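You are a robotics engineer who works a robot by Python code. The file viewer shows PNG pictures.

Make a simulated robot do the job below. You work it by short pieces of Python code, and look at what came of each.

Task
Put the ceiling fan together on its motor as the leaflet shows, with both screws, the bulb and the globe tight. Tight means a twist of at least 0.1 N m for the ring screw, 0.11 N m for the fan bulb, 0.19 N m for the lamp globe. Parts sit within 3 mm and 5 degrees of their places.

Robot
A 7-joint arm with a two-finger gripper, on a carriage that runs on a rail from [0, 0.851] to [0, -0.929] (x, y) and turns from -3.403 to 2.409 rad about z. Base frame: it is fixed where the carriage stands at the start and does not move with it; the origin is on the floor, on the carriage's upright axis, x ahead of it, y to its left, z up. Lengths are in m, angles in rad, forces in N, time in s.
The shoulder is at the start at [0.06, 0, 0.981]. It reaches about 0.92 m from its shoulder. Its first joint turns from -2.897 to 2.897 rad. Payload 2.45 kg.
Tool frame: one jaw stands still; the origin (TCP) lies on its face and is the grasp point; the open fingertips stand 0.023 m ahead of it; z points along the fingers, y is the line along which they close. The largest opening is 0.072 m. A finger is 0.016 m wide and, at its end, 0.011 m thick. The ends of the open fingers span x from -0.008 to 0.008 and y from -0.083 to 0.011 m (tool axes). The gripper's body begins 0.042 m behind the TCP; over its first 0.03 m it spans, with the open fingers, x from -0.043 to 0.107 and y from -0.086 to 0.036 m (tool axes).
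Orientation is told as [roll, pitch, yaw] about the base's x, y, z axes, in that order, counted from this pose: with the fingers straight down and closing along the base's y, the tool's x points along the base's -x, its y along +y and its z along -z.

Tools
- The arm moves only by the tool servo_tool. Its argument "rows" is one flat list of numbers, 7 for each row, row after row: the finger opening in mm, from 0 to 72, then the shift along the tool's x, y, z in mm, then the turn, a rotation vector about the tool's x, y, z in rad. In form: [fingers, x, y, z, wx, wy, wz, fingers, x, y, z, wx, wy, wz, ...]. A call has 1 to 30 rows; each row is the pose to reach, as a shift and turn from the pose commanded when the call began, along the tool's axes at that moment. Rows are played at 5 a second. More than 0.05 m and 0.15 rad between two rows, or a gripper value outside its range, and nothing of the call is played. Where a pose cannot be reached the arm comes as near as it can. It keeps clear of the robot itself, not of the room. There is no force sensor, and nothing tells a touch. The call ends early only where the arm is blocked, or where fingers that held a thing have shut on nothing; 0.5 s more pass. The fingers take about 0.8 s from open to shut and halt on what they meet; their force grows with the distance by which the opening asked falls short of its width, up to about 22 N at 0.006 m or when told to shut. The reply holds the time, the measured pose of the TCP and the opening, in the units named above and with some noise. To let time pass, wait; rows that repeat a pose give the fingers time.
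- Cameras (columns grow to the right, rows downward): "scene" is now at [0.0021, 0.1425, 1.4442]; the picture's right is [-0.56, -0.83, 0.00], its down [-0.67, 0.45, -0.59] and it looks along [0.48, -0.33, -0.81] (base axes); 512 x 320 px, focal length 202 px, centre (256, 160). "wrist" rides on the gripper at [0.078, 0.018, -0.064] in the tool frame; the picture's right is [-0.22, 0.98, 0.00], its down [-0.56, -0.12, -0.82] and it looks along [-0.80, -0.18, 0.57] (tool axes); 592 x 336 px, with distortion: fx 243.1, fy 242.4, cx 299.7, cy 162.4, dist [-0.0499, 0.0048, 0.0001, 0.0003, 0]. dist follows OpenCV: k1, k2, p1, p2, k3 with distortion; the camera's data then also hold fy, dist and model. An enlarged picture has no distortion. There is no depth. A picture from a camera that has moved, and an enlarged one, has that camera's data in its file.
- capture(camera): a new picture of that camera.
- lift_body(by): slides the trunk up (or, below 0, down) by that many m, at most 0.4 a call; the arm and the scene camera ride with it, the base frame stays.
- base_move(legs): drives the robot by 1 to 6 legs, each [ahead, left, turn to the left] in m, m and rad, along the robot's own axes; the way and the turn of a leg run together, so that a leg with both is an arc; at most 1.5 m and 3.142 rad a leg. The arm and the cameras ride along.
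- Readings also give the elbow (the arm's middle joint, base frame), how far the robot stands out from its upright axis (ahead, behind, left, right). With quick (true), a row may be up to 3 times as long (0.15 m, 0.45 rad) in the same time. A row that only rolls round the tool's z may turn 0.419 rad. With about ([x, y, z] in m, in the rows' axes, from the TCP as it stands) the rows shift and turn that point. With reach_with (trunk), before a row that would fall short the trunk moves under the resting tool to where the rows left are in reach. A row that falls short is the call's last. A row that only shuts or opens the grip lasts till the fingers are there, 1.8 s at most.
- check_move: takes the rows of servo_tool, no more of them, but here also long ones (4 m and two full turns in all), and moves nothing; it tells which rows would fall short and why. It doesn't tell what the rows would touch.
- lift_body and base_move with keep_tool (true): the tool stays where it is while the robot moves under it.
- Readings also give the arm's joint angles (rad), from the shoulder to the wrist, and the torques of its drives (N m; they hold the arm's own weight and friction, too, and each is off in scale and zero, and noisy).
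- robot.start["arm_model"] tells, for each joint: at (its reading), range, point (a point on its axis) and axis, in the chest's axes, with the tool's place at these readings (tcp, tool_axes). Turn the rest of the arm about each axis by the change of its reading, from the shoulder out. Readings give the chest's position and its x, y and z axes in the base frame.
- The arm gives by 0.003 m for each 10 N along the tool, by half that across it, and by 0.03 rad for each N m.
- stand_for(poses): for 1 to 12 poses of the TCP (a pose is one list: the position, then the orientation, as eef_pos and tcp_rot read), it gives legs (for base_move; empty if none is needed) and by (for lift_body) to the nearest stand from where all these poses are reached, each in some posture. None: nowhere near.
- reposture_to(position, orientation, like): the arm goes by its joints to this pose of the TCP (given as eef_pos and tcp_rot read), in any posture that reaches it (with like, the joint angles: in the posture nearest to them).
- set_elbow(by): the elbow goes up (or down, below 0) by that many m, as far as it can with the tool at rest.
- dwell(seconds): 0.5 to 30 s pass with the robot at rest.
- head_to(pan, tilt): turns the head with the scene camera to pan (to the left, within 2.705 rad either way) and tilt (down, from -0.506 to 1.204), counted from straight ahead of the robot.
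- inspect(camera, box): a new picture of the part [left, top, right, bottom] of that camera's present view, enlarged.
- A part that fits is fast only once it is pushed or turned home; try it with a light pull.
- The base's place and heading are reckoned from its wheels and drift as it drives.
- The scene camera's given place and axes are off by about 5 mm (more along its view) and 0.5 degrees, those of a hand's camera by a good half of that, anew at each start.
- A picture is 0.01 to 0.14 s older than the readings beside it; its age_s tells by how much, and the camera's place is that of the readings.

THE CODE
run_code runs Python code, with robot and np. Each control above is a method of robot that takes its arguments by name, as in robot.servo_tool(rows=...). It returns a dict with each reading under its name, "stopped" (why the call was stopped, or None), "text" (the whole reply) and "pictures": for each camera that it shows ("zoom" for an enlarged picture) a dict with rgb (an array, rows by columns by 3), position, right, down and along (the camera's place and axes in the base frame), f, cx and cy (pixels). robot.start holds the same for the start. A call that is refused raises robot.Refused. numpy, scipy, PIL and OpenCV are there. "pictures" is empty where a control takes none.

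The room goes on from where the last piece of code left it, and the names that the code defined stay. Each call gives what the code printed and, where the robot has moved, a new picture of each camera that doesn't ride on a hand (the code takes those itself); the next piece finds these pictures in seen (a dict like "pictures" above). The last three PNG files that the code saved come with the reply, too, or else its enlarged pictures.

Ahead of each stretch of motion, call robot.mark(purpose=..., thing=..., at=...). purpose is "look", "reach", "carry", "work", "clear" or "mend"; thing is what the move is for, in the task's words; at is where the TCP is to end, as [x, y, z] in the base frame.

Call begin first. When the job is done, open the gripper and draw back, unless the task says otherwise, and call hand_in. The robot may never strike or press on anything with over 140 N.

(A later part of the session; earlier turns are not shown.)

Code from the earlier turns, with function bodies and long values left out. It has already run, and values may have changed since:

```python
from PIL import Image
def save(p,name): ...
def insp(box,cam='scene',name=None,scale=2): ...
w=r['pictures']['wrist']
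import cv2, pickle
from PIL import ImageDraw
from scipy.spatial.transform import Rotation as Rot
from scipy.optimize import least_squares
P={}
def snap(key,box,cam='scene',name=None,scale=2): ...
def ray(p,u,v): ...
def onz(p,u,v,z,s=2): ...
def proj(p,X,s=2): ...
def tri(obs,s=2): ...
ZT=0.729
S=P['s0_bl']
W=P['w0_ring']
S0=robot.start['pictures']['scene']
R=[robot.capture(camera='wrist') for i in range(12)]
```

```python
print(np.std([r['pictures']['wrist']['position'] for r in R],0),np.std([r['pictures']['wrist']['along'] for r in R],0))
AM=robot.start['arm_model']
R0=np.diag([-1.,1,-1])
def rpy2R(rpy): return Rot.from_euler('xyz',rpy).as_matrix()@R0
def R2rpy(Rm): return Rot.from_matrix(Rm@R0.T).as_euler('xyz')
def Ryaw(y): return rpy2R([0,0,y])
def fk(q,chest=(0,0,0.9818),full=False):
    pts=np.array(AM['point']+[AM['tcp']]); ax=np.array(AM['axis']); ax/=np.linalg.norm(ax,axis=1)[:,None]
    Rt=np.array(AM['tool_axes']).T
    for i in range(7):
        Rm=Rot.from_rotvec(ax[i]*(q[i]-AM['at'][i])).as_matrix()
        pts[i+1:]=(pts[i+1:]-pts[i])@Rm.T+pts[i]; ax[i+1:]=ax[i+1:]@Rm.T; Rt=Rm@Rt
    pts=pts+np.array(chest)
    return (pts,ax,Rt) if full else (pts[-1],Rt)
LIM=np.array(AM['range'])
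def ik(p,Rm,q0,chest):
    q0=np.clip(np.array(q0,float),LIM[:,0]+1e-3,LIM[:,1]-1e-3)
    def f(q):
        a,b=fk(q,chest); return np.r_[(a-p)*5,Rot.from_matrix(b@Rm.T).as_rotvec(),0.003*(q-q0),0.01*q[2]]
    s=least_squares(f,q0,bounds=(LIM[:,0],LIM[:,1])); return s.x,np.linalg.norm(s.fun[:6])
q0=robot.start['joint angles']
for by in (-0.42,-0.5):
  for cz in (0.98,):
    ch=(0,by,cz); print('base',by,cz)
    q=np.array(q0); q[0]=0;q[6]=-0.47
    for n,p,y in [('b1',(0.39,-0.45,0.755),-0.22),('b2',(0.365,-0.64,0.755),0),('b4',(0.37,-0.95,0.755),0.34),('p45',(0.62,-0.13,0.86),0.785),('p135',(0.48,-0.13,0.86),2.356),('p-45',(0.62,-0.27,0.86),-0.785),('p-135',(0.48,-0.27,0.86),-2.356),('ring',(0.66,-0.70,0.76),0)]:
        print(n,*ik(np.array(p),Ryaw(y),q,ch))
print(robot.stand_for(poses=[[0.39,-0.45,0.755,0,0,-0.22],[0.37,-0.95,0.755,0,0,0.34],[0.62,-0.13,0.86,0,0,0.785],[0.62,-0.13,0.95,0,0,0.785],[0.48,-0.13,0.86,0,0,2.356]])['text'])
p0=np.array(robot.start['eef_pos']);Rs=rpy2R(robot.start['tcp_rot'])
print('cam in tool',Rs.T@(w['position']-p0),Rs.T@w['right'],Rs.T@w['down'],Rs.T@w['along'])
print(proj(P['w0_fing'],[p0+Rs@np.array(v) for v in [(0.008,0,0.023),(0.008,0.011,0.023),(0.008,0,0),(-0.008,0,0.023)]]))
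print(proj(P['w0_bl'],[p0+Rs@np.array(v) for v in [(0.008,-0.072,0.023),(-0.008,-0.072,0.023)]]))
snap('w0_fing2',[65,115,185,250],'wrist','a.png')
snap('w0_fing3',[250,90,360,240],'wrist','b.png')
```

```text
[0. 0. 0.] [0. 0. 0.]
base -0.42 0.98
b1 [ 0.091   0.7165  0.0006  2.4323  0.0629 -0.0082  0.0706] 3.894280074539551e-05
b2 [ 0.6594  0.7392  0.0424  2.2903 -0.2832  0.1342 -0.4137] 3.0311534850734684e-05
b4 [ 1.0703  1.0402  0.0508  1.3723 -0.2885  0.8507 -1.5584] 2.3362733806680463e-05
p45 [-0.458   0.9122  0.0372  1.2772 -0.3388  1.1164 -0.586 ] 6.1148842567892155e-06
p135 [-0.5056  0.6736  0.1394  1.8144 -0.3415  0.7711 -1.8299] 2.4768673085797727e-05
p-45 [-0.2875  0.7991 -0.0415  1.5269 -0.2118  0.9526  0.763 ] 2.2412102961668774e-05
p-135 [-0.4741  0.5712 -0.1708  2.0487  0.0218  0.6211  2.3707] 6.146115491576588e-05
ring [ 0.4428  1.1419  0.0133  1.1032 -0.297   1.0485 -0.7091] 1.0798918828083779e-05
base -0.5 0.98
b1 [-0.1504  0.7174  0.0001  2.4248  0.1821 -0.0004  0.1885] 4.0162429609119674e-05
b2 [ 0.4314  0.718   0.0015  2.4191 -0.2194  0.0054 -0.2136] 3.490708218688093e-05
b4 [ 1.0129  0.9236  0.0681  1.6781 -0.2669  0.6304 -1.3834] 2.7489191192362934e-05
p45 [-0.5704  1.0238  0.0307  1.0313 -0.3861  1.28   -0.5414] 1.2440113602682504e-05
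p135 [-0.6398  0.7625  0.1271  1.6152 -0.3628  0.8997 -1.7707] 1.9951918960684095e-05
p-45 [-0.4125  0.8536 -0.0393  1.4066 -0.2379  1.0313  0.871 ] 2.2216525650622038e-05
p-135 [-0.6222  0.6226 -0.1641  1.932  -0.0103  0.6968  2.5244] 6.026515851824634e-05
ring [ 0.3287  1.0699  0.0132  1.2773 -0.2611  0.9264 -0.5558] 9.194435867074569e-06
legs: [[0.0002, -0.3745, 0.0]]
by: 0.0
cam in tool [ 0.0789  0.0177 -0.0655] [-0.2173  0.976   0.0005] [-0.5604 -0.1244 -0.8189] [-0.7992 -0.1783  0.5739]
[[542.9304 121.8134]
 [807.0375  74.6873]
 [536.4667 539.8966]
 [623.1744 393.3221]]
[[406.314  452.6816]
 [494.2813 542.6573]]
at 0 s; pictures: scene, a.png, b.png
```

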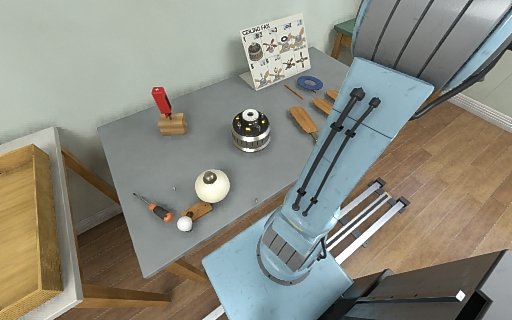

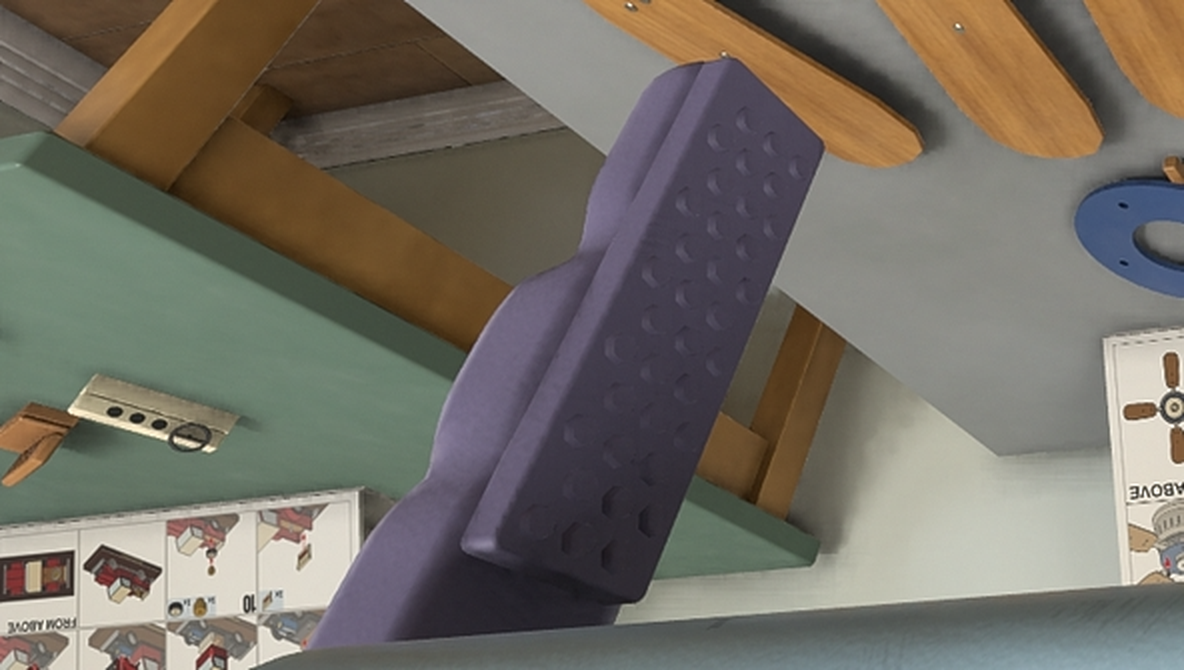

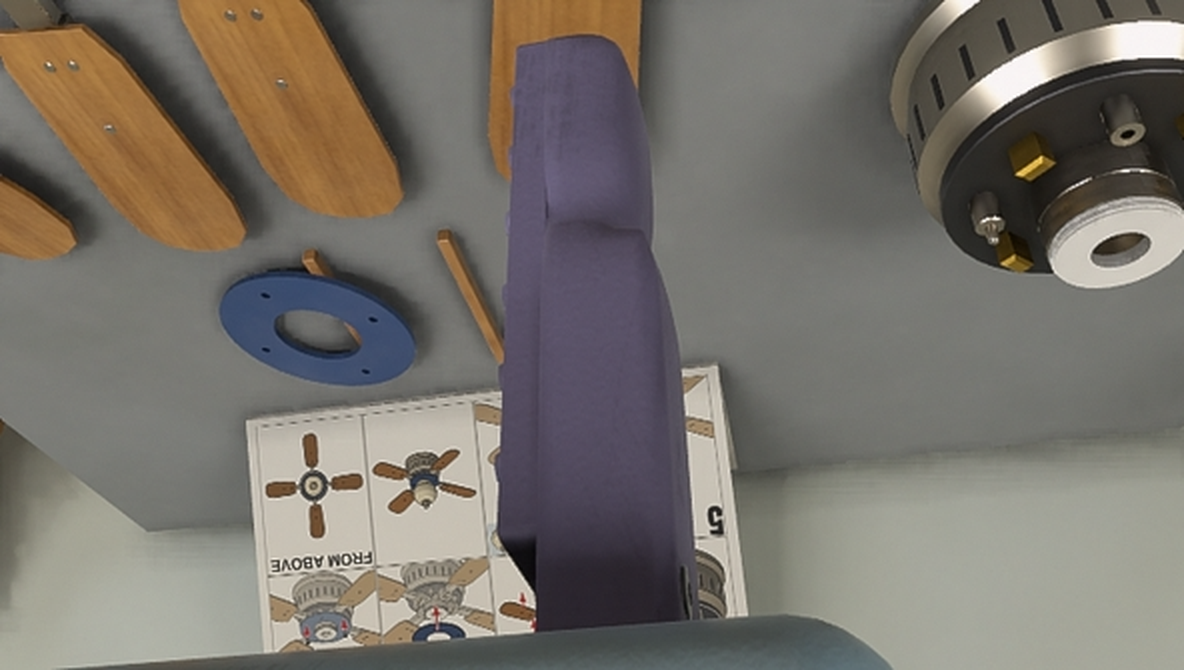

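```python
LOG=[]
def log(r,tag=''):
    global LAST
    LAST=r; LOG.append((tag,{k:v for k,v in r.items() if k!='pictures'}))
    print(tag,'t',r['time'],'pos',r['eef_pos'],'rot',r['tcp_rot'],'g',r['grip_width'],'stop',r['stopped'])
    print('   q',r['joint angles'],'tau',r['joint torques'])
    return r
CAL=[]
def wcap(key=None,name=None):
    p=robot.capture(camera='wrist')['pictures']['wrist']
    if key: P[key]=p
    if name: Image.fromarray(p['rgb']).resize((1184,672),Image.LANCZOS).save(name)
    Rm=rpy2R(LAST['tcp_rot']); CAL.append(np.r_[Rm.T@(p['position']-np.array(LAST['eef_pos'])),Rm.T@p['right'],Rm.T@p['down'],Rm.T@p['along']])
    return p
P['w0']=w; P['s0']=S0
robot.mark(purpose='reach',thing='fan blade',at=[0.37,-0.945,0.755])
r=log(robot.base_move(legs=[[0,-0.375,0]]),'base'); print(r['text']); print(r['pictures'].keys())
wcap('w1','a.png'); print(CAL[-1])
```

```text
base t 2.6 pos [0.1417, -0.7801, 1.1614] rot [0.0, -0.001, -0.013] g 0.072 stop None
   q [1.356, 0.119, 0.0, 1.681, -0.476, 1.602, -1.833] tau [1.16, -11.46, -0.29, -8.44, 0.04, -0.19, -0.06]
time: 2.6
eef_pos: [0.1417, -0.7801, 1.1614]
tcp_rot: [0.0, -0.001, -0.013]
grip_width: 0.072
joint angles: [1.356, 0.119, 0.0, 1.681, -0.476, 1.602, -1.833]
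joint torques: [1.16, -11.46, -0.29, -8.44, 0.04, -0.19, -0.06]
elbow: [0.078, -0.4638, 1.3811]
trunk travel left (down, up): [-0.464, 0.126]
robot x, y, heading: [-0.0021, -0.3738, -0.014]
stands out: [0.218, 0.228, 1.44, 0.763]
chest position: [-0.0006, -0.3772, 0.9822]
chest axes: [[0.9999, -0.0125, -0.0001], [0.0125, 0.9999, 0.0001], [0.0, -0.0001, 1.0]]
head pan, tilt: [-0.595, 0.946]
dict_keys([])
[ 0.0783  0.0176 -0.0662 -0.2174  0.976  -0.0009 -0.5607 -0.1256 -0.8185 -0.799  -0.1775  0.5746]
at 3 s; pictures: scene, a.png
```

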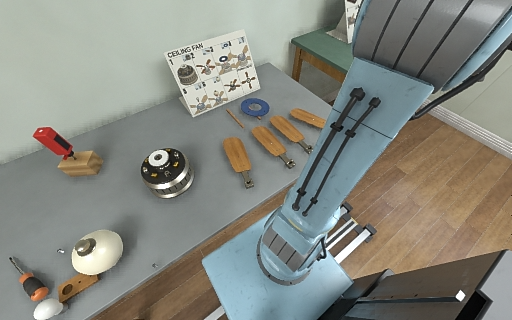

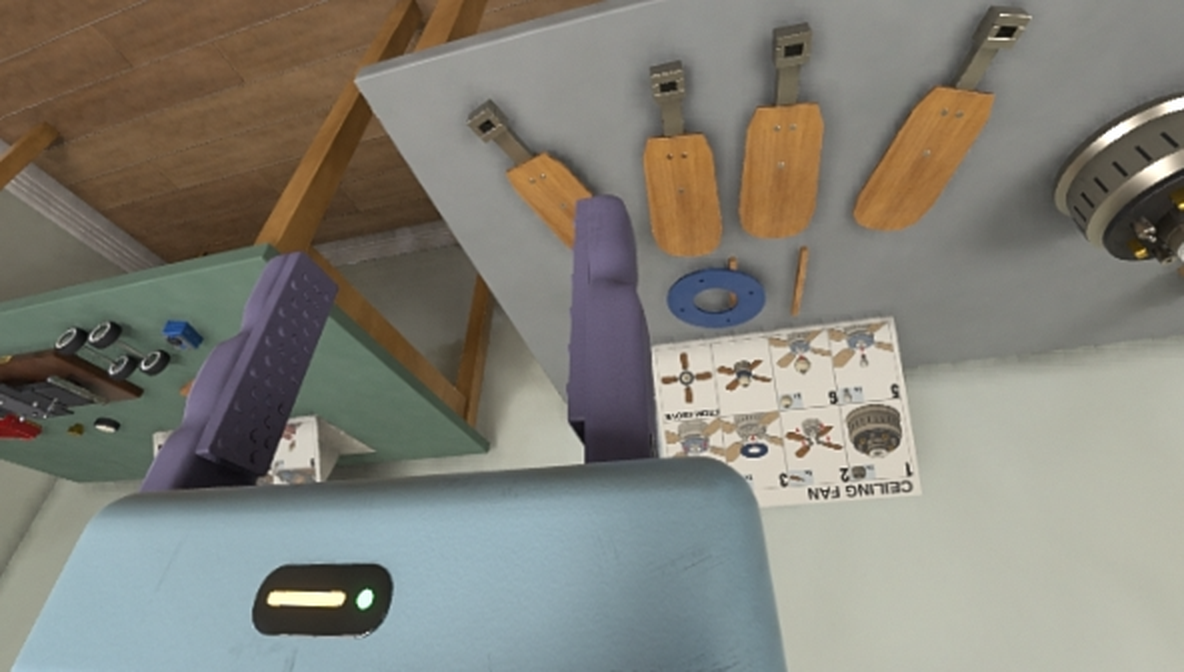

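```python
P['s1']=seen['scene']
snap('s1_motor',[128,146,208,200],'scene','a.png')
snap('w1_leaf',[375,190,465,245],'wrist')
Image.fromarray(P['w1_leaf']['rgb'][::-1,::-1]).resize((1184,672),Image.LANCZOS).save('b.png')
snap('w1_ring',[315,120,413,175],'wrist','c.png')
snap('s1_globe',[50,222,140,282]);snap('s1_drv',[25,122,110,180]);snap('s1_ring',[210,85,295,138]);snap('s1_b1',[200,135,285,192]);snap('s1_b2',[245,113,330,172])
snap('w1_b4',[220,45,320,110],'wrist');snap('w1_b23',[305,5,425,100],'wrist');snap('w1_b1',[425,0,525,85],'wrist');snap('w1_motor',[515,45,592,140],'wrist')
snap('s1_bulb',[15,268,100,320]);snap('s1_scr2',[115,240,200,293])
print(P['w1']['position'],P['w0']['position'],P['s1']['position'],P['s0']['position'])
```

```text
[ 0.0636 -0.7615  1.2275] [ 0.0685 -0.3832  1.2271] [ 0.0037 -0.2352  1.4442] [0.0021 0.1425 1.4442]
at 3 s; pictures: a.png, b.png, c.png
```

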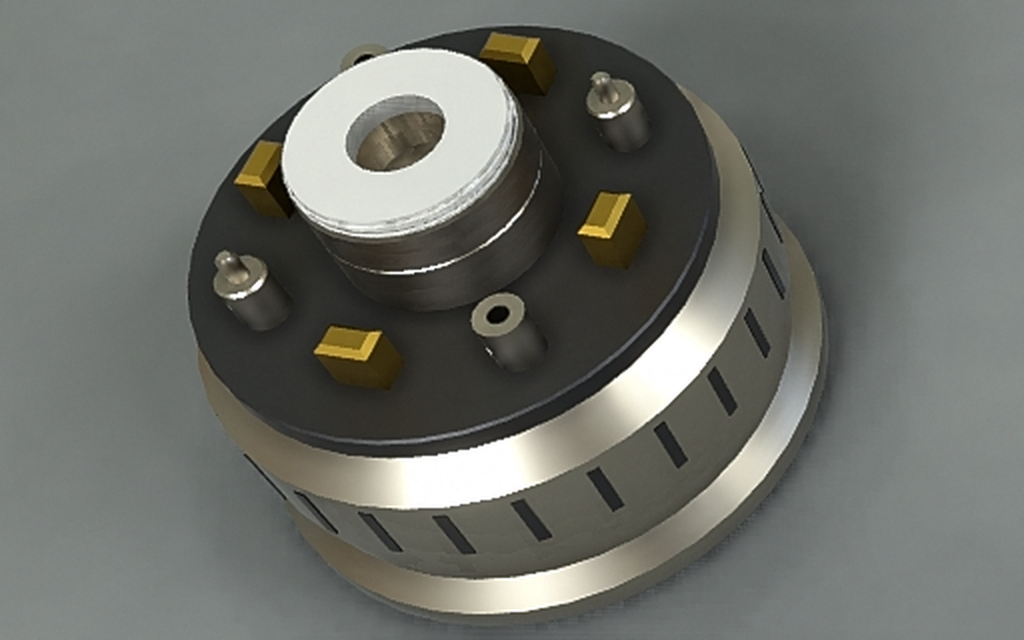

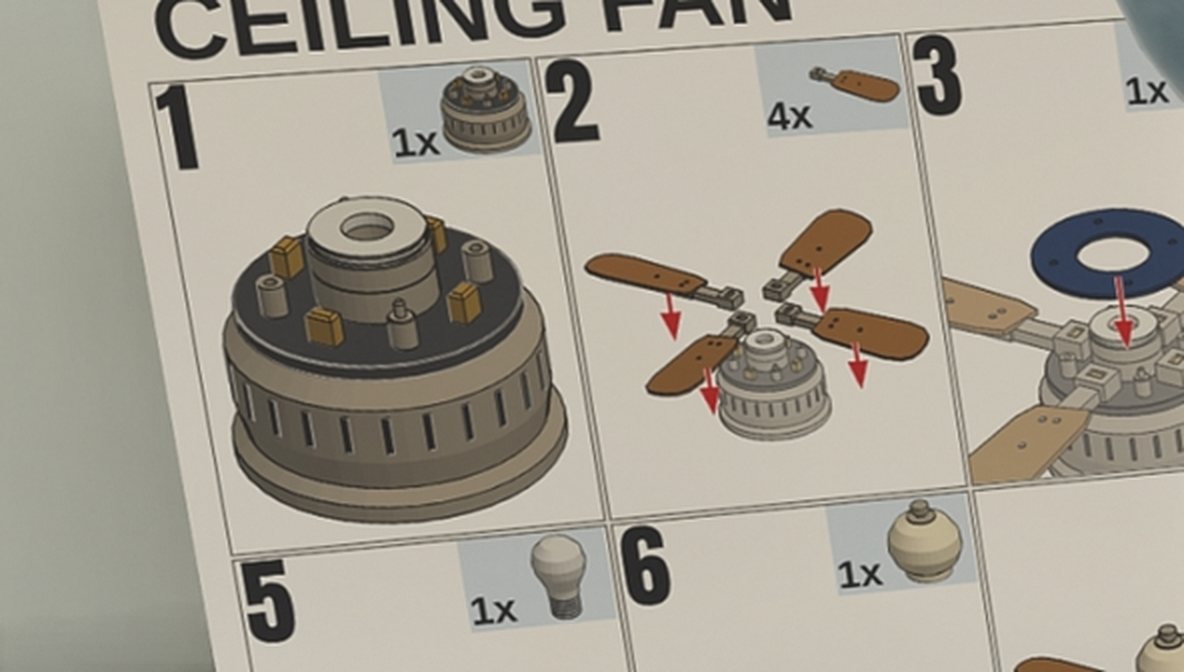

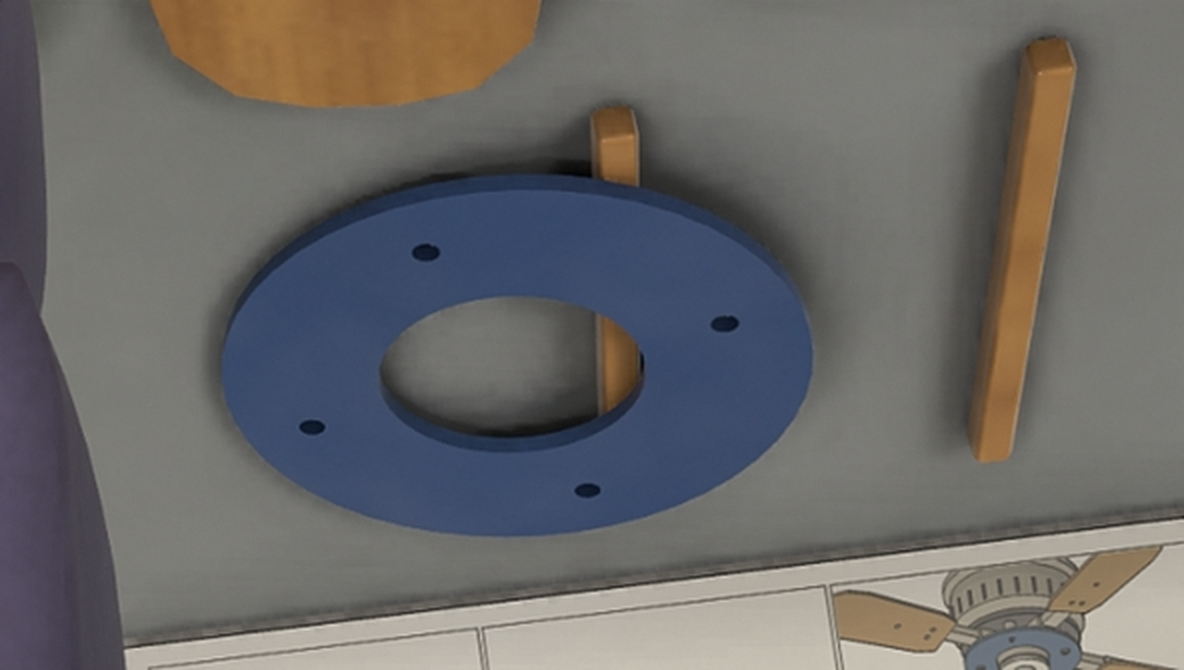

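```python
def show(key,name,pts=None,s=2):
    p=P[key] if isinstance(key,str) else key
    im=Image.fromarray(p['rgb']); im=im.resize((im.width*s,im.height*s),Image.LANCZOS)
    if pts is not None:
        d=ImageDraw.Draw(im)
        for u,v in pts: d.ellipse([u-1.5,v-1.5,u+1.5,v+1.5],fill=(255,0,0))
    im.save(name)
show('w1_b4','a.png');show('w1_b23','b.png');show('s1_b2','c.png')
```

```text
at 3 s; pictures: a.png, b.png, c.png
```

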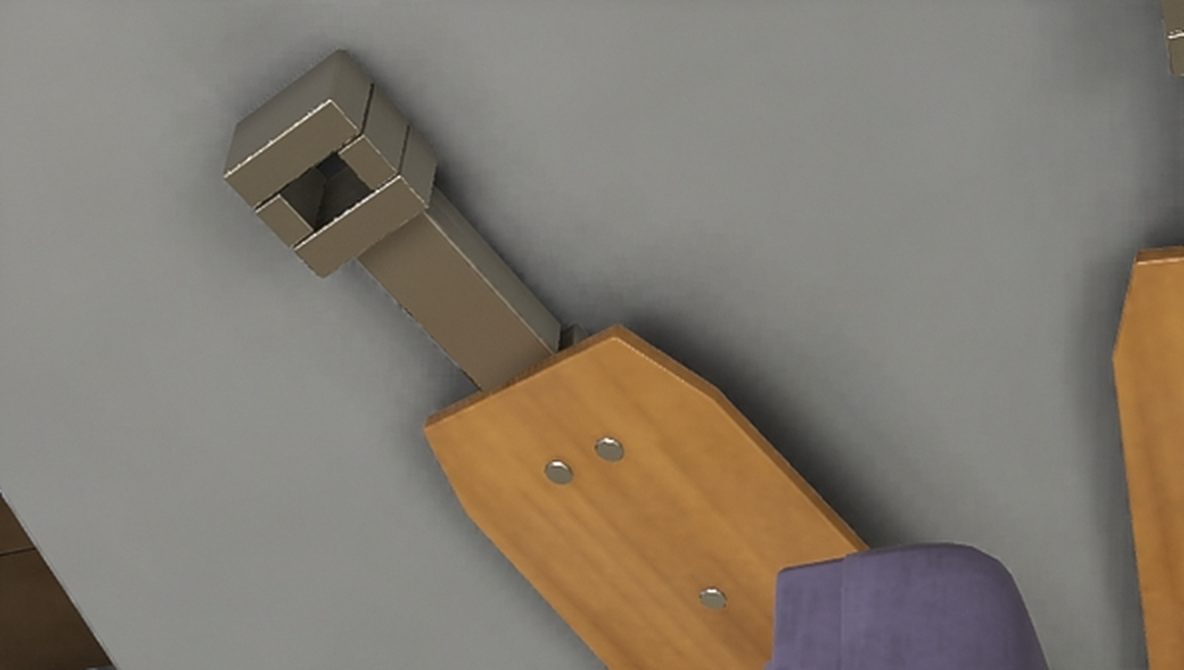

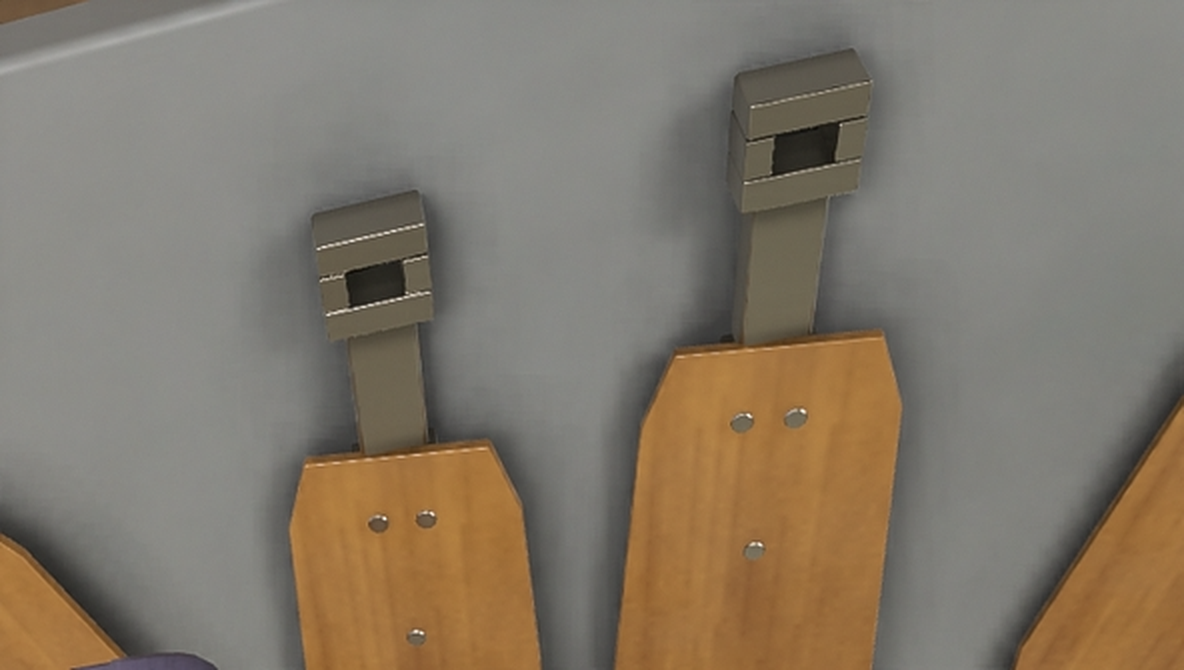

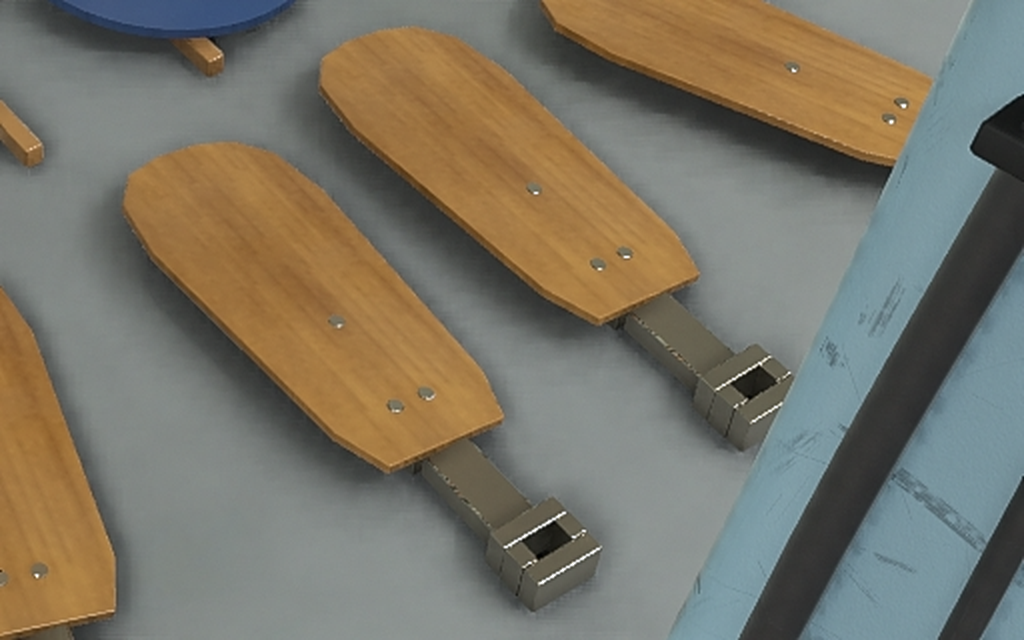

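```python
show('s1_globe','a.png');show('s1_drv','b.png');show('s1_ring','c.png')
```

```text
at 3 s; pictures: a.png, b.png, c.png
```

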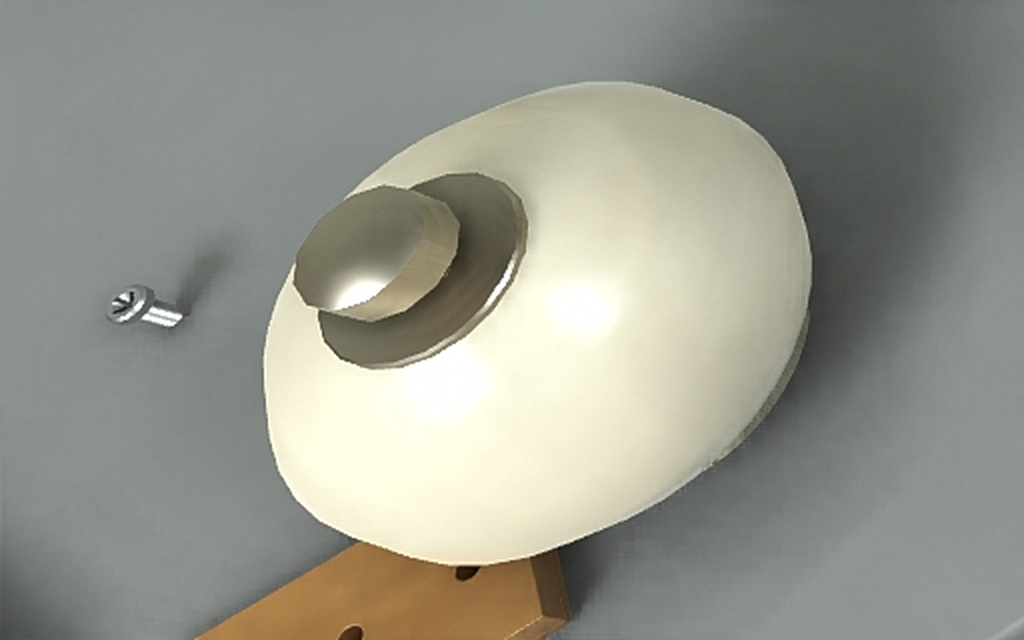

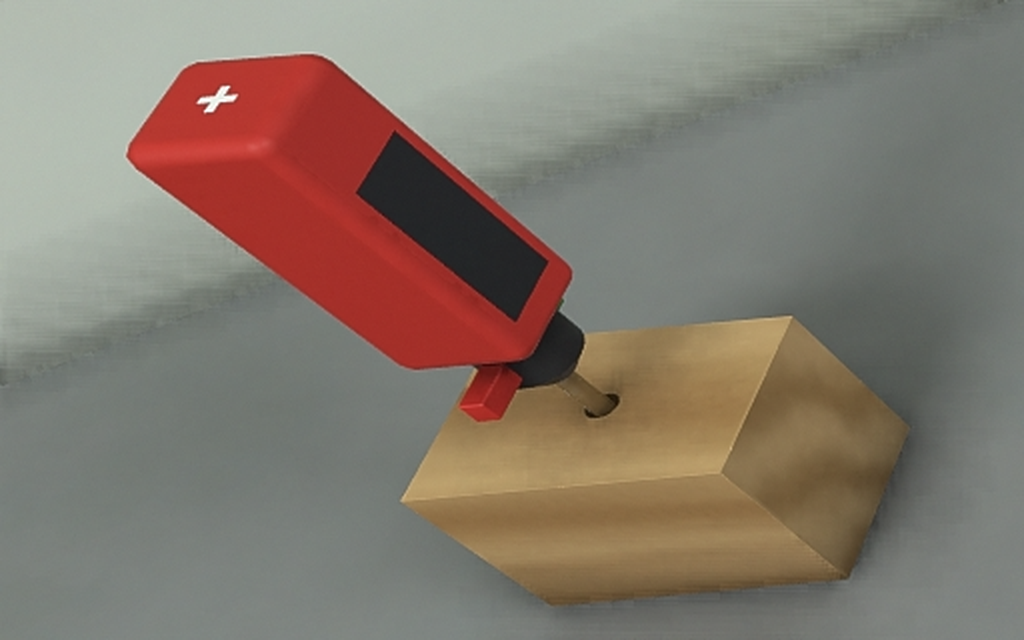

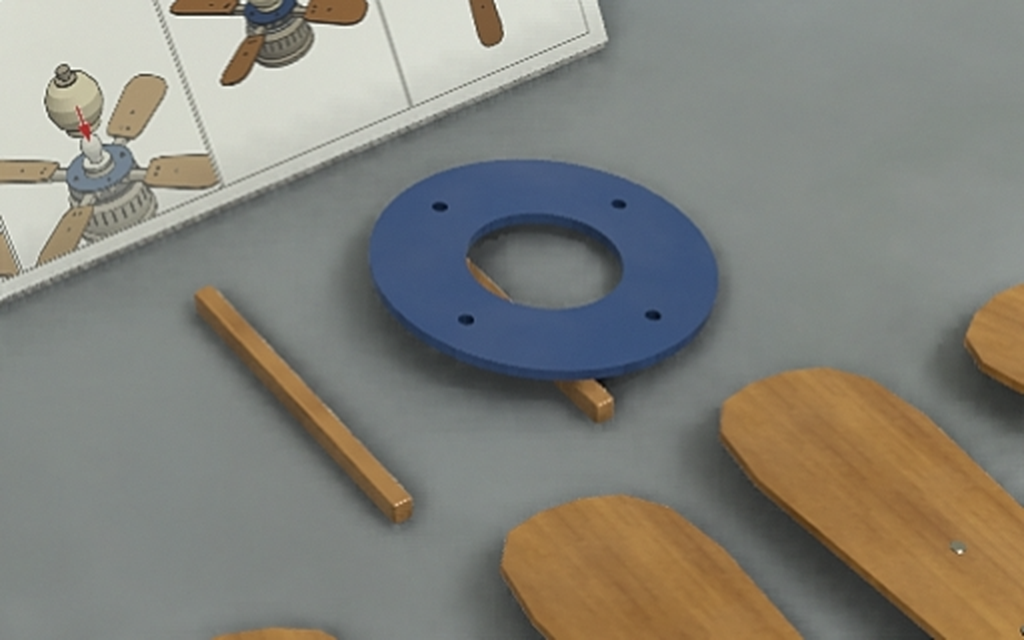

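```python
OBS=[]
def ob(key,**kw):
    for n,uv in kw.items(): OBS.append((key,n,uv))
ob('s0_motor',bossN=(550,312),pinL=(324,262),pinR=(590,141),sock=(459,164),p135=(430,327),pm135=(613,243))
ob('w0_motor',bossN=(647,375),pinL=(798,484),pinR=(451,533),sock=(637,545),p135=(770,391),pm135=(513,429))
ob('s1_motor',bossN=(498,314),pinL=(223,256),pinR=(599,77),sock=(395,133),p135=(345,339),pm135=(602,213),pm45=(509,43),p45=(260,161))
ob('s0_drv',cross=(373,101),dh=(520,416),k1=(637,466),k2=(682,579),k3=(381,484),k4=(443,596),k5=(654,353),sw=(477,394))
ob('w0_drv',cross=(708,600),dh=(511,261),k1=(490,194),k2=(418,66),k3=(683,236),k4=(601,108),k5=(348,286),sw=(626,298))
ob('s1_drv',cross=(217,99),dh=(602,405),k1=(721,473),k2=(848,578),k3=(401,501),k4=(551,604),k5=(790,316),sw=(481,410))
ob('s0_bl',r1=(436,150),r2=(545,151),r3=(506,91),r4=(402,89),b1l=(464,503),b1r=(488,499))
ob('w0_ring',r1=(633,385),r2=(339,320),r3=(341,467),r4=(612,527))
ob('w1_ring',r1=(724,323),r2=(426,252),r3=(312,427),r4=(587,490),st1=(1050,71),st1b=(1048,37),st2=(617,137),st1e=(992,461))
ob('s1_ring',r1=(466,319),r2=(653,315),r3=(619,204),r4=(440,206),st1=(402,502),st1b=(404,520),st2=(605,402),st1e=(203,290))
ob('w0_b1',b1l=(595,540),b1r=(527,530))
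ob('w0_bl',b2l=(727,330),b2r=(700,331),b2m=(753,401),b3l=(541,383),b3r=(517,384),b3m=(578,446),b4l=(276,419),b4r=(264,426),e1=(1052,147),e2=(634,188),e3=(424,257),e4=(98,324))
ob('w1_b23',b2l=(795,418),b2r=(741,423),b2m=(754,551),b3l=(426,520),b3r=(378,524),b3m=(416,637),e2=(804,149),e3=(375,284),e2a=(871,81),e2b=(749,106),e2c=(744,213),e2d=(858,192),e2ab=(855,48))
ob('w1_b4',b4l=(609,449),b4r=(558,473),b4m=(712,599),e4=(325,191))
ob('s1_b2',b2l=(395,406),b2r=(426,394),b2m=(336,321),b3l=(598,264),b3r=(625,253),b3m=(534,188),b4l=(890,119),b4r=(902,103),b4m=(793,68),e2=(548,540),e3=(755,383),e2a=(537,586),e2b=(602,546),e2c=(555,497),e2d=(491,535),e2ab=(533,611))
ob('s0_scr',sc1=(780,108)); ob('s1_globe',sc1=(124,302),cap=(424,268)); ob('s0_globe',cap=(479,234)); ob('w0_globe',cap=(1014,434))
# nominal mount
MP=np.array([0.0783,0.0177,-0.0652]); MR=Rot.from_matrix(np.array([[-0.2173,0.976,0],[-0.5605,-0.125,-0.8187],[-0.7991,-0.178,0.5742]]).T).as_matrix()
FOBS=[('w0_fing',(0.008,0,0.023),(458,168)),('w0_fing2',(0.008,-0.072,0.023),(728,53)),('w0_fing2',(-0.008,-0.072,0.023),(827,145))]
CW=np.zeros(6); CS=np.zeros(6); B0=np.zeros(3)
def fix(p,key='w',cw=None,cs=None,b0=None,dv=None):
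    cw=CW if cw is None else cw; cs=CS if cs is None else cs; b0=B0 if b0 is None else b0
    c=cw if key[0]=='w' else cs
    Rc=np.array([p['right'],p['down'],p['along']]).T; o=np.array(p['position'])+Rc@c[:3]; Rc=Rc@Rot.from_rotvec(c[3:]).as_matrix()
    if dv is not None: o=o+dv[:3]; Rc=Rot.from_rotvec(dv[3:]).as_matrix()@Rc
    if key.split('_')[0][1:]=='0':
        Rb=Rot.from_rotvec([0,0,b0[2]]).as_matrix(); o=Rb@o+[b0[0],b0[1],0]; Rc=Rb@Rc
    q=dict(p); q.update(position=o,right=Rc[:,0],down=Rc[:,1],along=Rc[:,2]); return q
PT={}; DV={}
def BA(verbose=True,sp=0.0004,sr=0.0008):
    global CW,CS,B0
    names=sorted({n for k,n,uv in OBS if len({kk.split('_')[0] for kk,nn,_ in OBS if nn==n})>1})
    views=sorted({k.split('_')[0] for k,n,uv in OBS})
    X0=[tri([(fix(P[k],k),*uv) for k,nn,uv in OBS if nn==n])[0] for n in names]
    by={}
    for k,n,uv in OBS:
        if n in names: by.setdefault(k,[]).append((names.index(n),uv))
    nv=len(views)
    def f(x,rep=False):
        cw,cs,b0=x[:6],x[6:12],x[12:15]; dv=x[15:15+6*nv].reshape(-1,6); X=x[15+6*nv:].reshape(-1,3); res=[]
        for k,l in by.items():
            e=proj(fix(P[k],k,cw,cs,b0,dv[views.index(k.split('_')[0])]),X[[i for i,_ in l]])-np.array([uv for _,uv in l]); res+=list(e.ravel()/1.2)
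            if rep and np.abs(e).max()>2.5: print(k,{names[i]:tuple(np.round(ee,1)) for (i,_),ee in zip(l,e) if np.abs(ee).max()>2.5})
        for k,Xt,uv in FOBS:
            q=dict(P[k]); q.update(position=MP,right=MR[:,0],down=MR[:,1],along=MR[:,2])
            e=(proj(fix(q,'w',cw),Xt)[0]-uv)/(2*q['f'])*0.11; res+=list(e/0.0005)
            if rep: print('finger mm',e*1000)
        res+=list(cw/([0.003]*3+[0.005]*3))+list(cs/([0.006]*3+[0.009]*3))+list(b0/[0.002,0.004,0.005])+list((dv/([sp]*3+[sr]*3)).ravel())
        return np.array(res)
    s=least_squares(f,np.r_[CW,CS,B0,np.zeros(6*nv),np.ravel(X0)],x_scale=0.001,loss='soft_l1',f_scale=2)
    x=s.x; CW,CS,B0=x[:6],x[6:12],x[12:15]; f(x,verbose)
    sd=np.sqrt(np.diag(np.linalg.inv(s.jac.T@s.jac)))
    print('CW',CW,sd[:6],'\nCS',CS,'B0',B0)
    for i,v in enumerate(views): DV[v]=x[15+6*i:21+6*i]
    for i,n in enumerate(names):
        j=15+6*nv+3*i; PT[n]=x[j:j+3]
        if verbose is True or (verbose and n in verbose): print(n,PT[n],sd[j:j+3])
BA()
```

```text
w0_motor {'p135': (np.float64(-2.1), np.float64(3.1))}
finger mm [-0.1219 -0.2342]
finger mm [ 0.1544 -0.004 ]
finger mm [0.0603 0.2093]
CW [ 0.0031 -0.0023  0.0021  0.0014  0.0022 -0.0003] [0.0006 0.0006 0.0011 0.0042 0.003  0.0026] 
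CS [ 0.0015  0.0004  0.0014  0.0019 -0.      0.0049] B0 [-0.0005  0.0012  0.0013]
b1l [ 0.4237 -0.4492  0.7561] [0.0038 0.0028 0.0042]
b1r [ 0.4192 -0.4644  0.7539] [0.0038 0.0027 0.0042]
b2l [ 0.4026 -0.6242  0.7557] [0.0034 0.0018 0.0041]
b2m [ 0.4527 -0.6329  0.7545] [0.0038 0.0019 0.0042]
b2r [ 0.4023 -0.6401  0.7528] [0.0034 0.0018 0.0041]
b3l [ 0.4135 -0.7417  0.7558] [0.0035 0.0016 0.0042]
b3m [ 0.4633 -0.7496  0.7544] [0.0038 0.0017 0.0042]
b3r [ 0.4135 -0.7576  0.7527] [0.0035 0.0016 0.0042]
b4l [ 0.404  -0.9058  0.7557] [0.0035 0.0021 0.0043]
b4m [ 0.454  -0.8958  0.7542] [0.0039 0.0021 0.0044]
b4r [ 0.41   -0.9208  0.7525] [0.0035 0.0022 0.0043]
bossN [ 0.4853 -0.1976  0.857 ] [0.0042 0.0045 0.0035]
cap [0.3829 0.0739 0.8487] [0.0041 0.0064 0.0035]
cross [0.7927 0.0761 0.9642] [0.0065 0.0068 0.0038]
dh [0.7942 0.0752 0.8076] [0.0067 0.0068 0.0047]
e2 [ 0.3167 -0.6298  0.7573] [0.0029 0.0017 0.004 ]
e2a [ 0.3035 -0.6136  0.7558] [0.0028 0.0017 0.004 ]
e2ab [ 0.3023 -0.6138  0.7392] [0.0029 0.0018 0.0041]
e2b [ 0.3022 -0.6452  0.7569] [0.0028 0.0016 0.004 ]
e2c [ 0.3302 -0.6451  0.7586] [0.003  0.0016 0.004 ]
e2d [ 0.3318 -0.6141  0.7577] [0.003  0.0018 0.004 ]
e3 [ 0.3275 -0.7493  0.7575] [0.0029 0.0014 0.004 ]
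e4 [ 0.3258 -0.9421  0.7582] [0.003  0.0021 0.0043]
k1 [0.7372 0.0454 0.8077] [0.0063 0.0065 0.0045]
k2 [0.7373 0.0457 0.7387] [0.0064 0.0066 0.0049]
k3 [0.7879 0.1378 0.8078] [0.0067 0.0073 0.0047]
k4 [0.7883 0.1377 0.7384] [0.0068 0.0073 0.0051]
k5 [0.7986 0.0124 0.8085] [0.0067 0.0064 0.0046]
p135 [ 0.5007 -0.1581  0.859 ] [0.0044 0.0048 0.0035]
pinL [ 0.5427 -0.1404  0.8664] [0.0046 0.005  0.0036]
pinR [ 0.5429 -0.2548  0.8663] [0.0045 0.0042 0.0035]
pm135 [ 0.5023 -0.2364  0.8566] [0.0043 0.0043 0.0035]
r1 [ 0.6813 -0.6639  0.7585] [0.0055 0.0023 0.0046]
r2 [ 0.6462 -0.736   0.7498] [0.0052 0.0022 0.0046]
r3 [ 0.7193 -0.771   0.7454] [0.0058 0.0024 0.0048]
r4 [ 0.754  -0.6987  0.7547] [0.006  0.0025 0.0048]
sc1 [0.4826 0.1963 0.7572] [0.005  0.0074 0.0045]
sock [ 0.5419 -0.1974  0.8832] [0.0045 0.0046 0.0034]
st1 [ 0.6161 -0.5888  0.7474] [0.005  0.0024 0.0045]
st1b [ 0.6134 -0.5877  0.7394] [0.005  0.0024 0.0046]
st1e [ 0.773  -0.5881  0.7494] [0.0062 0.0028 0.0049]
st2 [ 0.6148 -0.6885  0.7486] [0.005  0.0021 0.0045]
sw [0.7662 0.0893 0.8471] [0.0065 0.0069 0.0044]
at 3 s; pictures: none, as the robot has not moved
```

```python
def toolpose(p):
    Rc=Rot.from_matrix(np.array([p['right'],p['down'],p['along']]).T).as_matrix(); Rt=Rc@MR.T
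    return np.array(p['position'])-Rt@MP,Rt
CP,CR=toolpose(P['w1']); CG=72.
def plan(wps,v=0.2,wr=0.68,tau=0.5):
    # wps: (p,R,grip[,v[,w]])
    dt=0.01; ps=[CP];qs=[Rot.from_matrix(CR).as_quat()];gs=[CG]; p0,R0_,g0=CP,CR,CG
    for wp in wps:
        p1=p0 if wp[0] is None else np.array(wp[0],float); R1=R0_ if wp[1] is None else wp[1]; g1=g0 if wp[2] is None else wp[2]
        vv=wp[3] if len(wp)>3 else v; ww=wp[4] if len(wp)>4 else wr
        rv=Rot.from_matrix(R1@R0_.T).as_rotvec()
        T=max(np.linalg.norm(p1-p0)/vv,np.linalg.norm(rv)/ww,abs(g1-g0)/80,dt); n=int(np.ceil(T/dt)); s=np.arange(1,n+1)/n
        ps+=list(p0+s[:,None]*(p1-p0)); gs+=list(g0+s*(g1-g0)); qs+=list((Rot.from_rotvec(s[:,None]*rv)*Rot.from_matrix(R0_)).as_quat())
        p0,R0_,g0=p1,R1,g1
    qs=np.array(qs)
    for i in range(1,len(qs)):
        if qs[i]@qs[i-1]<0: qs[i]*=-1
    A=np.c_[np.array(ps),qs,gs]; k=max(1,int(tau/dt))
    A=np.r_[np.repeat(A[:1],k-1,0),A,np.repeat(A[-1:],k-1,0)]
    A=np.stack([np.convolve(A[:,j],np.ones(k)/k,'valid') for j in range(8)],1)
    n=max(1,int(np.ceil((len(A)-1)*dt/0.2-1e-6))); idx=np.round(np.arange(1,n+1)/n*(len(A)-1)).astype(int)
    return [(A[i,:3],Rot.from_quat(A[i,3:7]).as_matrix(),float(np.clip(A[i,7],0,72))) for i in idx]
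def torows(poses):
    rows=[];prev=np.zeros(3)
    for p,Rm,g in poses:
        rv=Rot.from_matrix(CR.T@Rm).as_rotvec(); a=np.linalg.norm(rv)
        if a>1e-6:
            rv=min([rv+k*2*np.pi*rv/a for k in(-1,0,1)],key=lambda x:np.linalg.norm(x-prev))
        prev=rv; rows+=[round(g,2)]+[round(float(x),3) for x in 1000*CR.T@(p-CP)]+[round(float(x),6) for x in rv]
    return rows
def play(poses,tag=''):
    global CP,CR,CG
    r=None
    while poses:
        part,poses=poses[:30],poses[30:]
        r=log(robot.servo_tool(rows=torows(part)),f'{tag}[{len(part)}]')
        CP,CR,CG=part[-1]
        tp,tR=toolpose(wcap())
        print('   err mm',(tp-CP)*1000,'mrad',1000*Rot.from_matrix(tR@CR.T).as_rotvec(),'| eef err',(np.array(r['eef_pos'])-CP)*1000)
        if r['stopped']: print(r['text']); break
    return r
def go(wps,tag='',**k): return play(plan(wps,**k),tag)
def chk(wps,**k):
    ps=plan(wps,**k); n=len(ps); ps=ps[::-1][::int(np.ceil(n/30))][::-1]
    t=robot.check_move(rows=torows(ps))['text']; print(n,'rows;',t); return t
robot.mark(purpose='reach',thing='fan blade',at=[0.36,-0.92,0.76])
log(robot.lift_body(by=-0.10),'lift')
CP,CR=toolpose(wcap('w2')); snap('w2_b4',[205,55,305,125],'wrist'); snap('w2_b23',[305,15,445,125],'wrist')
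yaw4=np.arctan2(*(PT['b4m']-PT['e4'])[[1,0]]); print(yaw4)
def ux(y): return np.array([np.cos(y),np.sin(y),0.])
def uy(y): return np.array([-np.sin(y),np.cos(y),0.])
UZ=np.array([0,0,1.])
g4=PT['e4']+0.040*ux(yaw4)+0.018*uy(yaw4); g4[2]=0.83
wp=[(g4-0.06*ux(yaw4),Ryaw(yaw4),40)]
print(chk(wp))
```

```text
lift t 4.4 pos [0.1415, -0.7805, 1.063] rot [0.0, -0.001, -0.013] g 0.072 stop None
   q [1.354, 0.119, -0.002, 1.681, -0.476, 1.602, -1.833] tau [0.87, -11.34, -0.21, -8.32, 0.11, -0.22, -0.06]
0.3465869653439039
11 rows; every row is in reach
every row is in reach
at 4 s; pictures: scene, 063_zoom.png, 064_zoom.png
```

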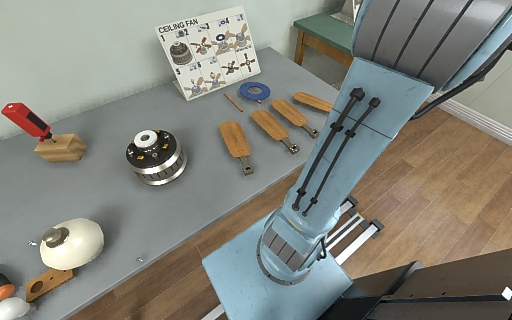

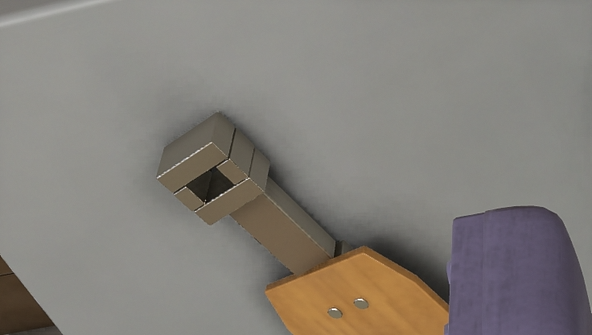

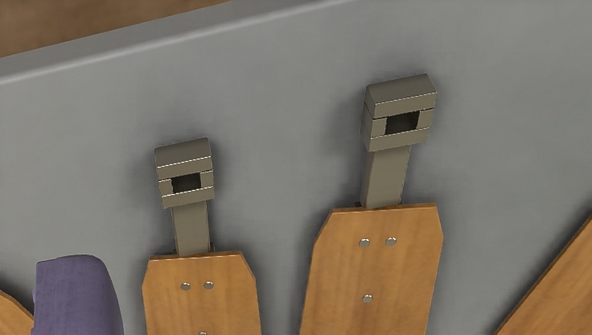

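```python
go([(g4-0.045*ux(yaw4),Ryaw(yaw4),40)],'pre4')
wcap('w3','a.png')
def box(key,X,half=49,cam='wrist',name=None,full=None):
    full=full or P[key.split('_')[0]]
    u,v=proj(fix(full,key),X,1)[0]; H,Wd=full['rgb'].shape[:2]; hv=half*H/Wd
    u=np.clip(u,half,Wd-half); v=np.clip(v,hv,H-hv)
    return snap(key,[float(u-half),float(v-hv),float(u+half),float(v+hv)],cam,name)
box('w3_b4',PT['e4']+0.04*ux(yaw4),130,name='b.png')
box('w3_b3',PT['b3r'],90,name='c.png')
box('w3_ring',(PT['r1']+PT['r3'])/2,60)
print(LAST['chest position'])
```

```text
pre4[11] t 7.0 pos [0.3158, -0.9264, 0.8316] rot [0.002, 0.001, 0.345] g 0.0404 stop None
   q [1.171, 0.764, 0.089, 1.354, -0.407, 1.21, -1.761] tau [0.9, -21.87, 0.14, -8.23, 0.14, -0.13, -0.06]
   err mm [ 0.9044 -0.0633  0.0532] mrad [ 4.6349 -0.0815 -0.6917] | eef err [0.8355 0.4395 1.6   ]
[-0.0002, -0.3781, 0.8829]
at 7 s; pictures: scene, a.png, b.png, c.png
```

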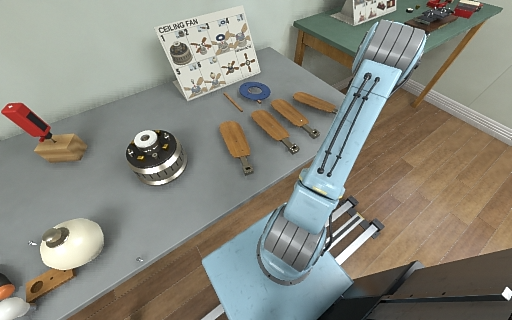

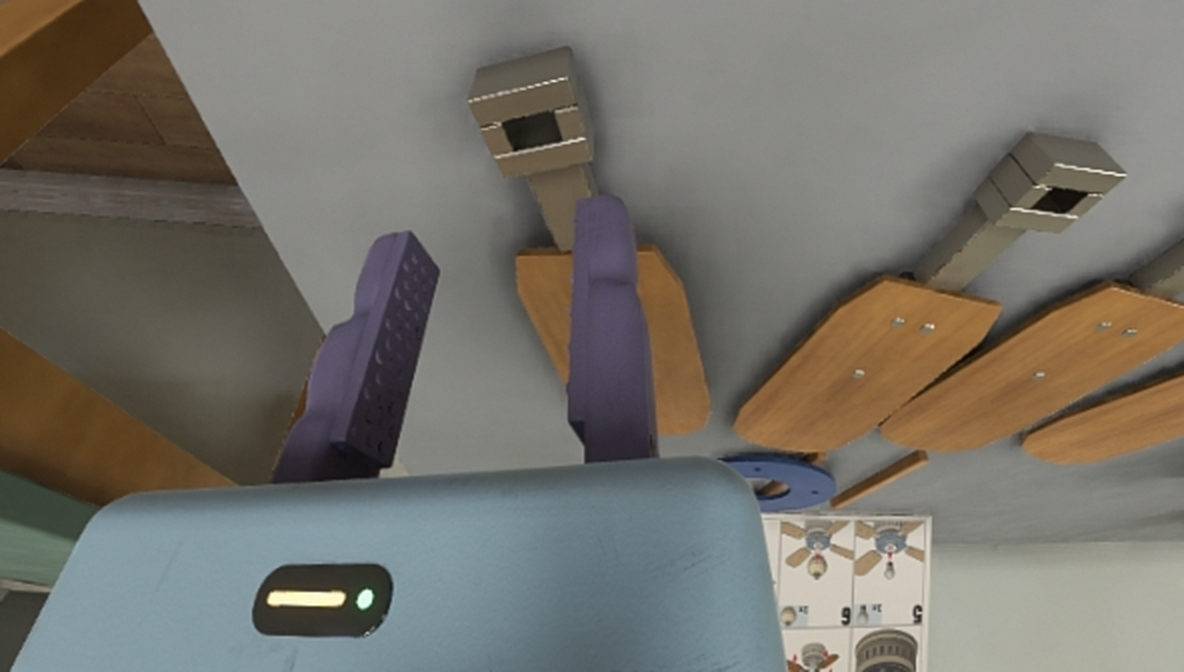

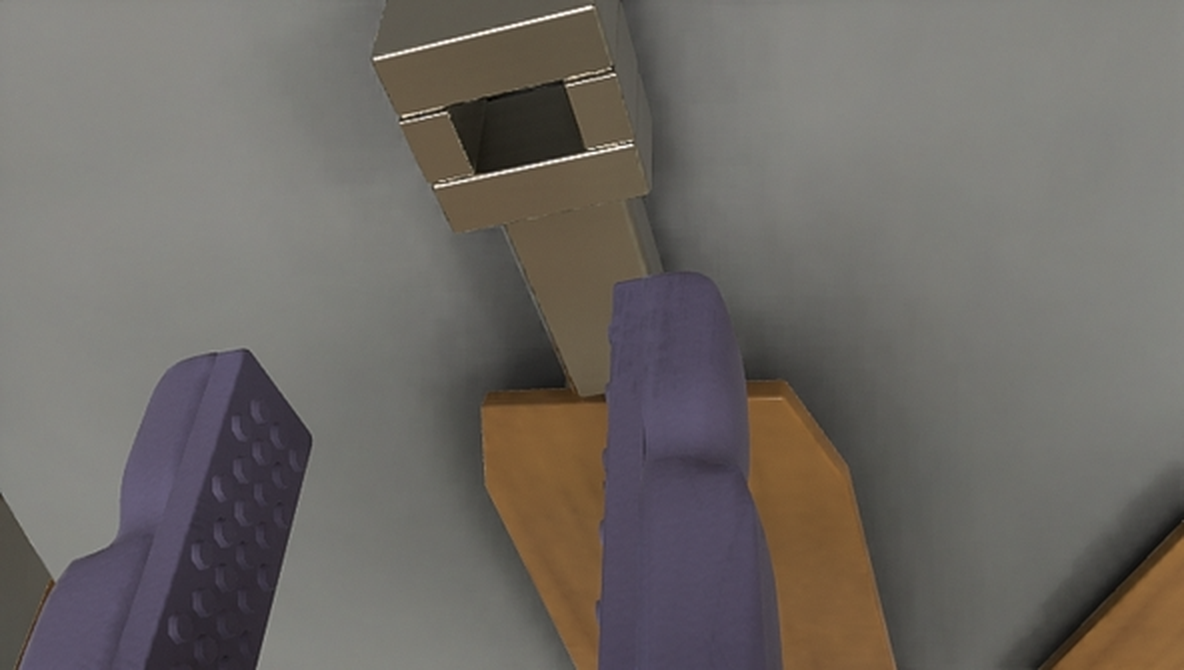

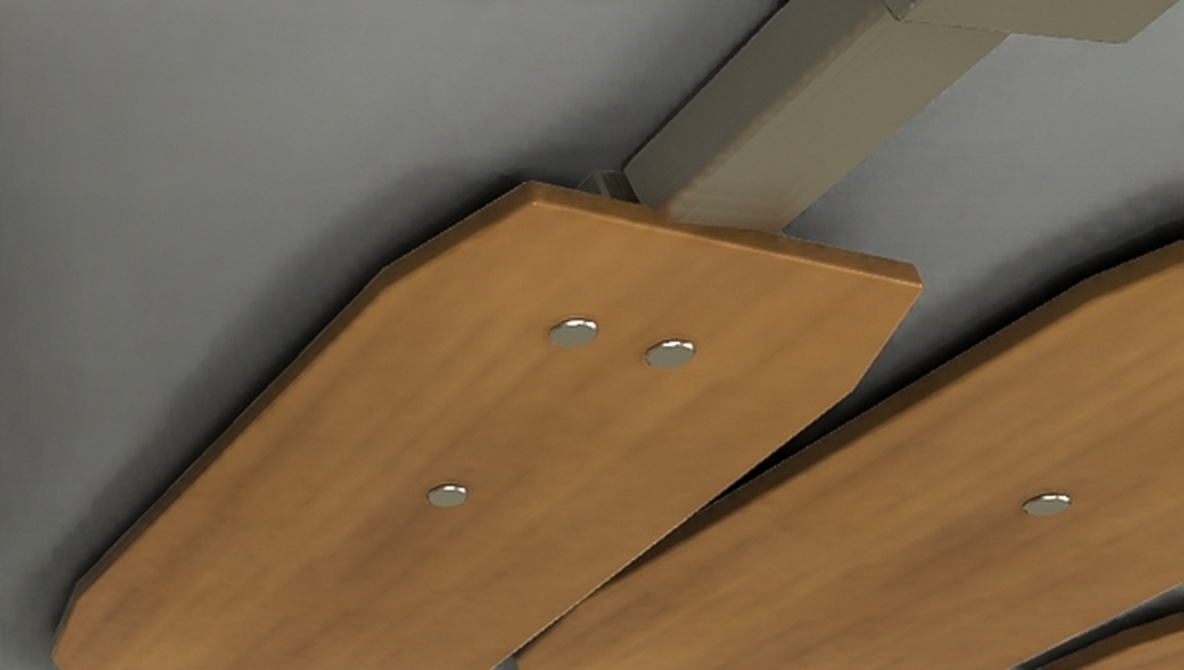

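```python
box('w3_e4',PT['e4']-0.004*UZ,65,name='a.png')
box('w3_e3',PT['e3']-0.004*UZ,65,name='b.png')
show('w3_ring','c.png')
print(np.array(CAL)[:,:3])
```

```text
[[ 0.0783  0.0176 -0.0662]
 [ 0.0782  0.0182 -0.0642]
 [ 0.0786  0.017  -0.0635]
 [ 0.0786  0.017  -0.0635]]
at 7 s; pictures: a.png, b.png, c.png
```

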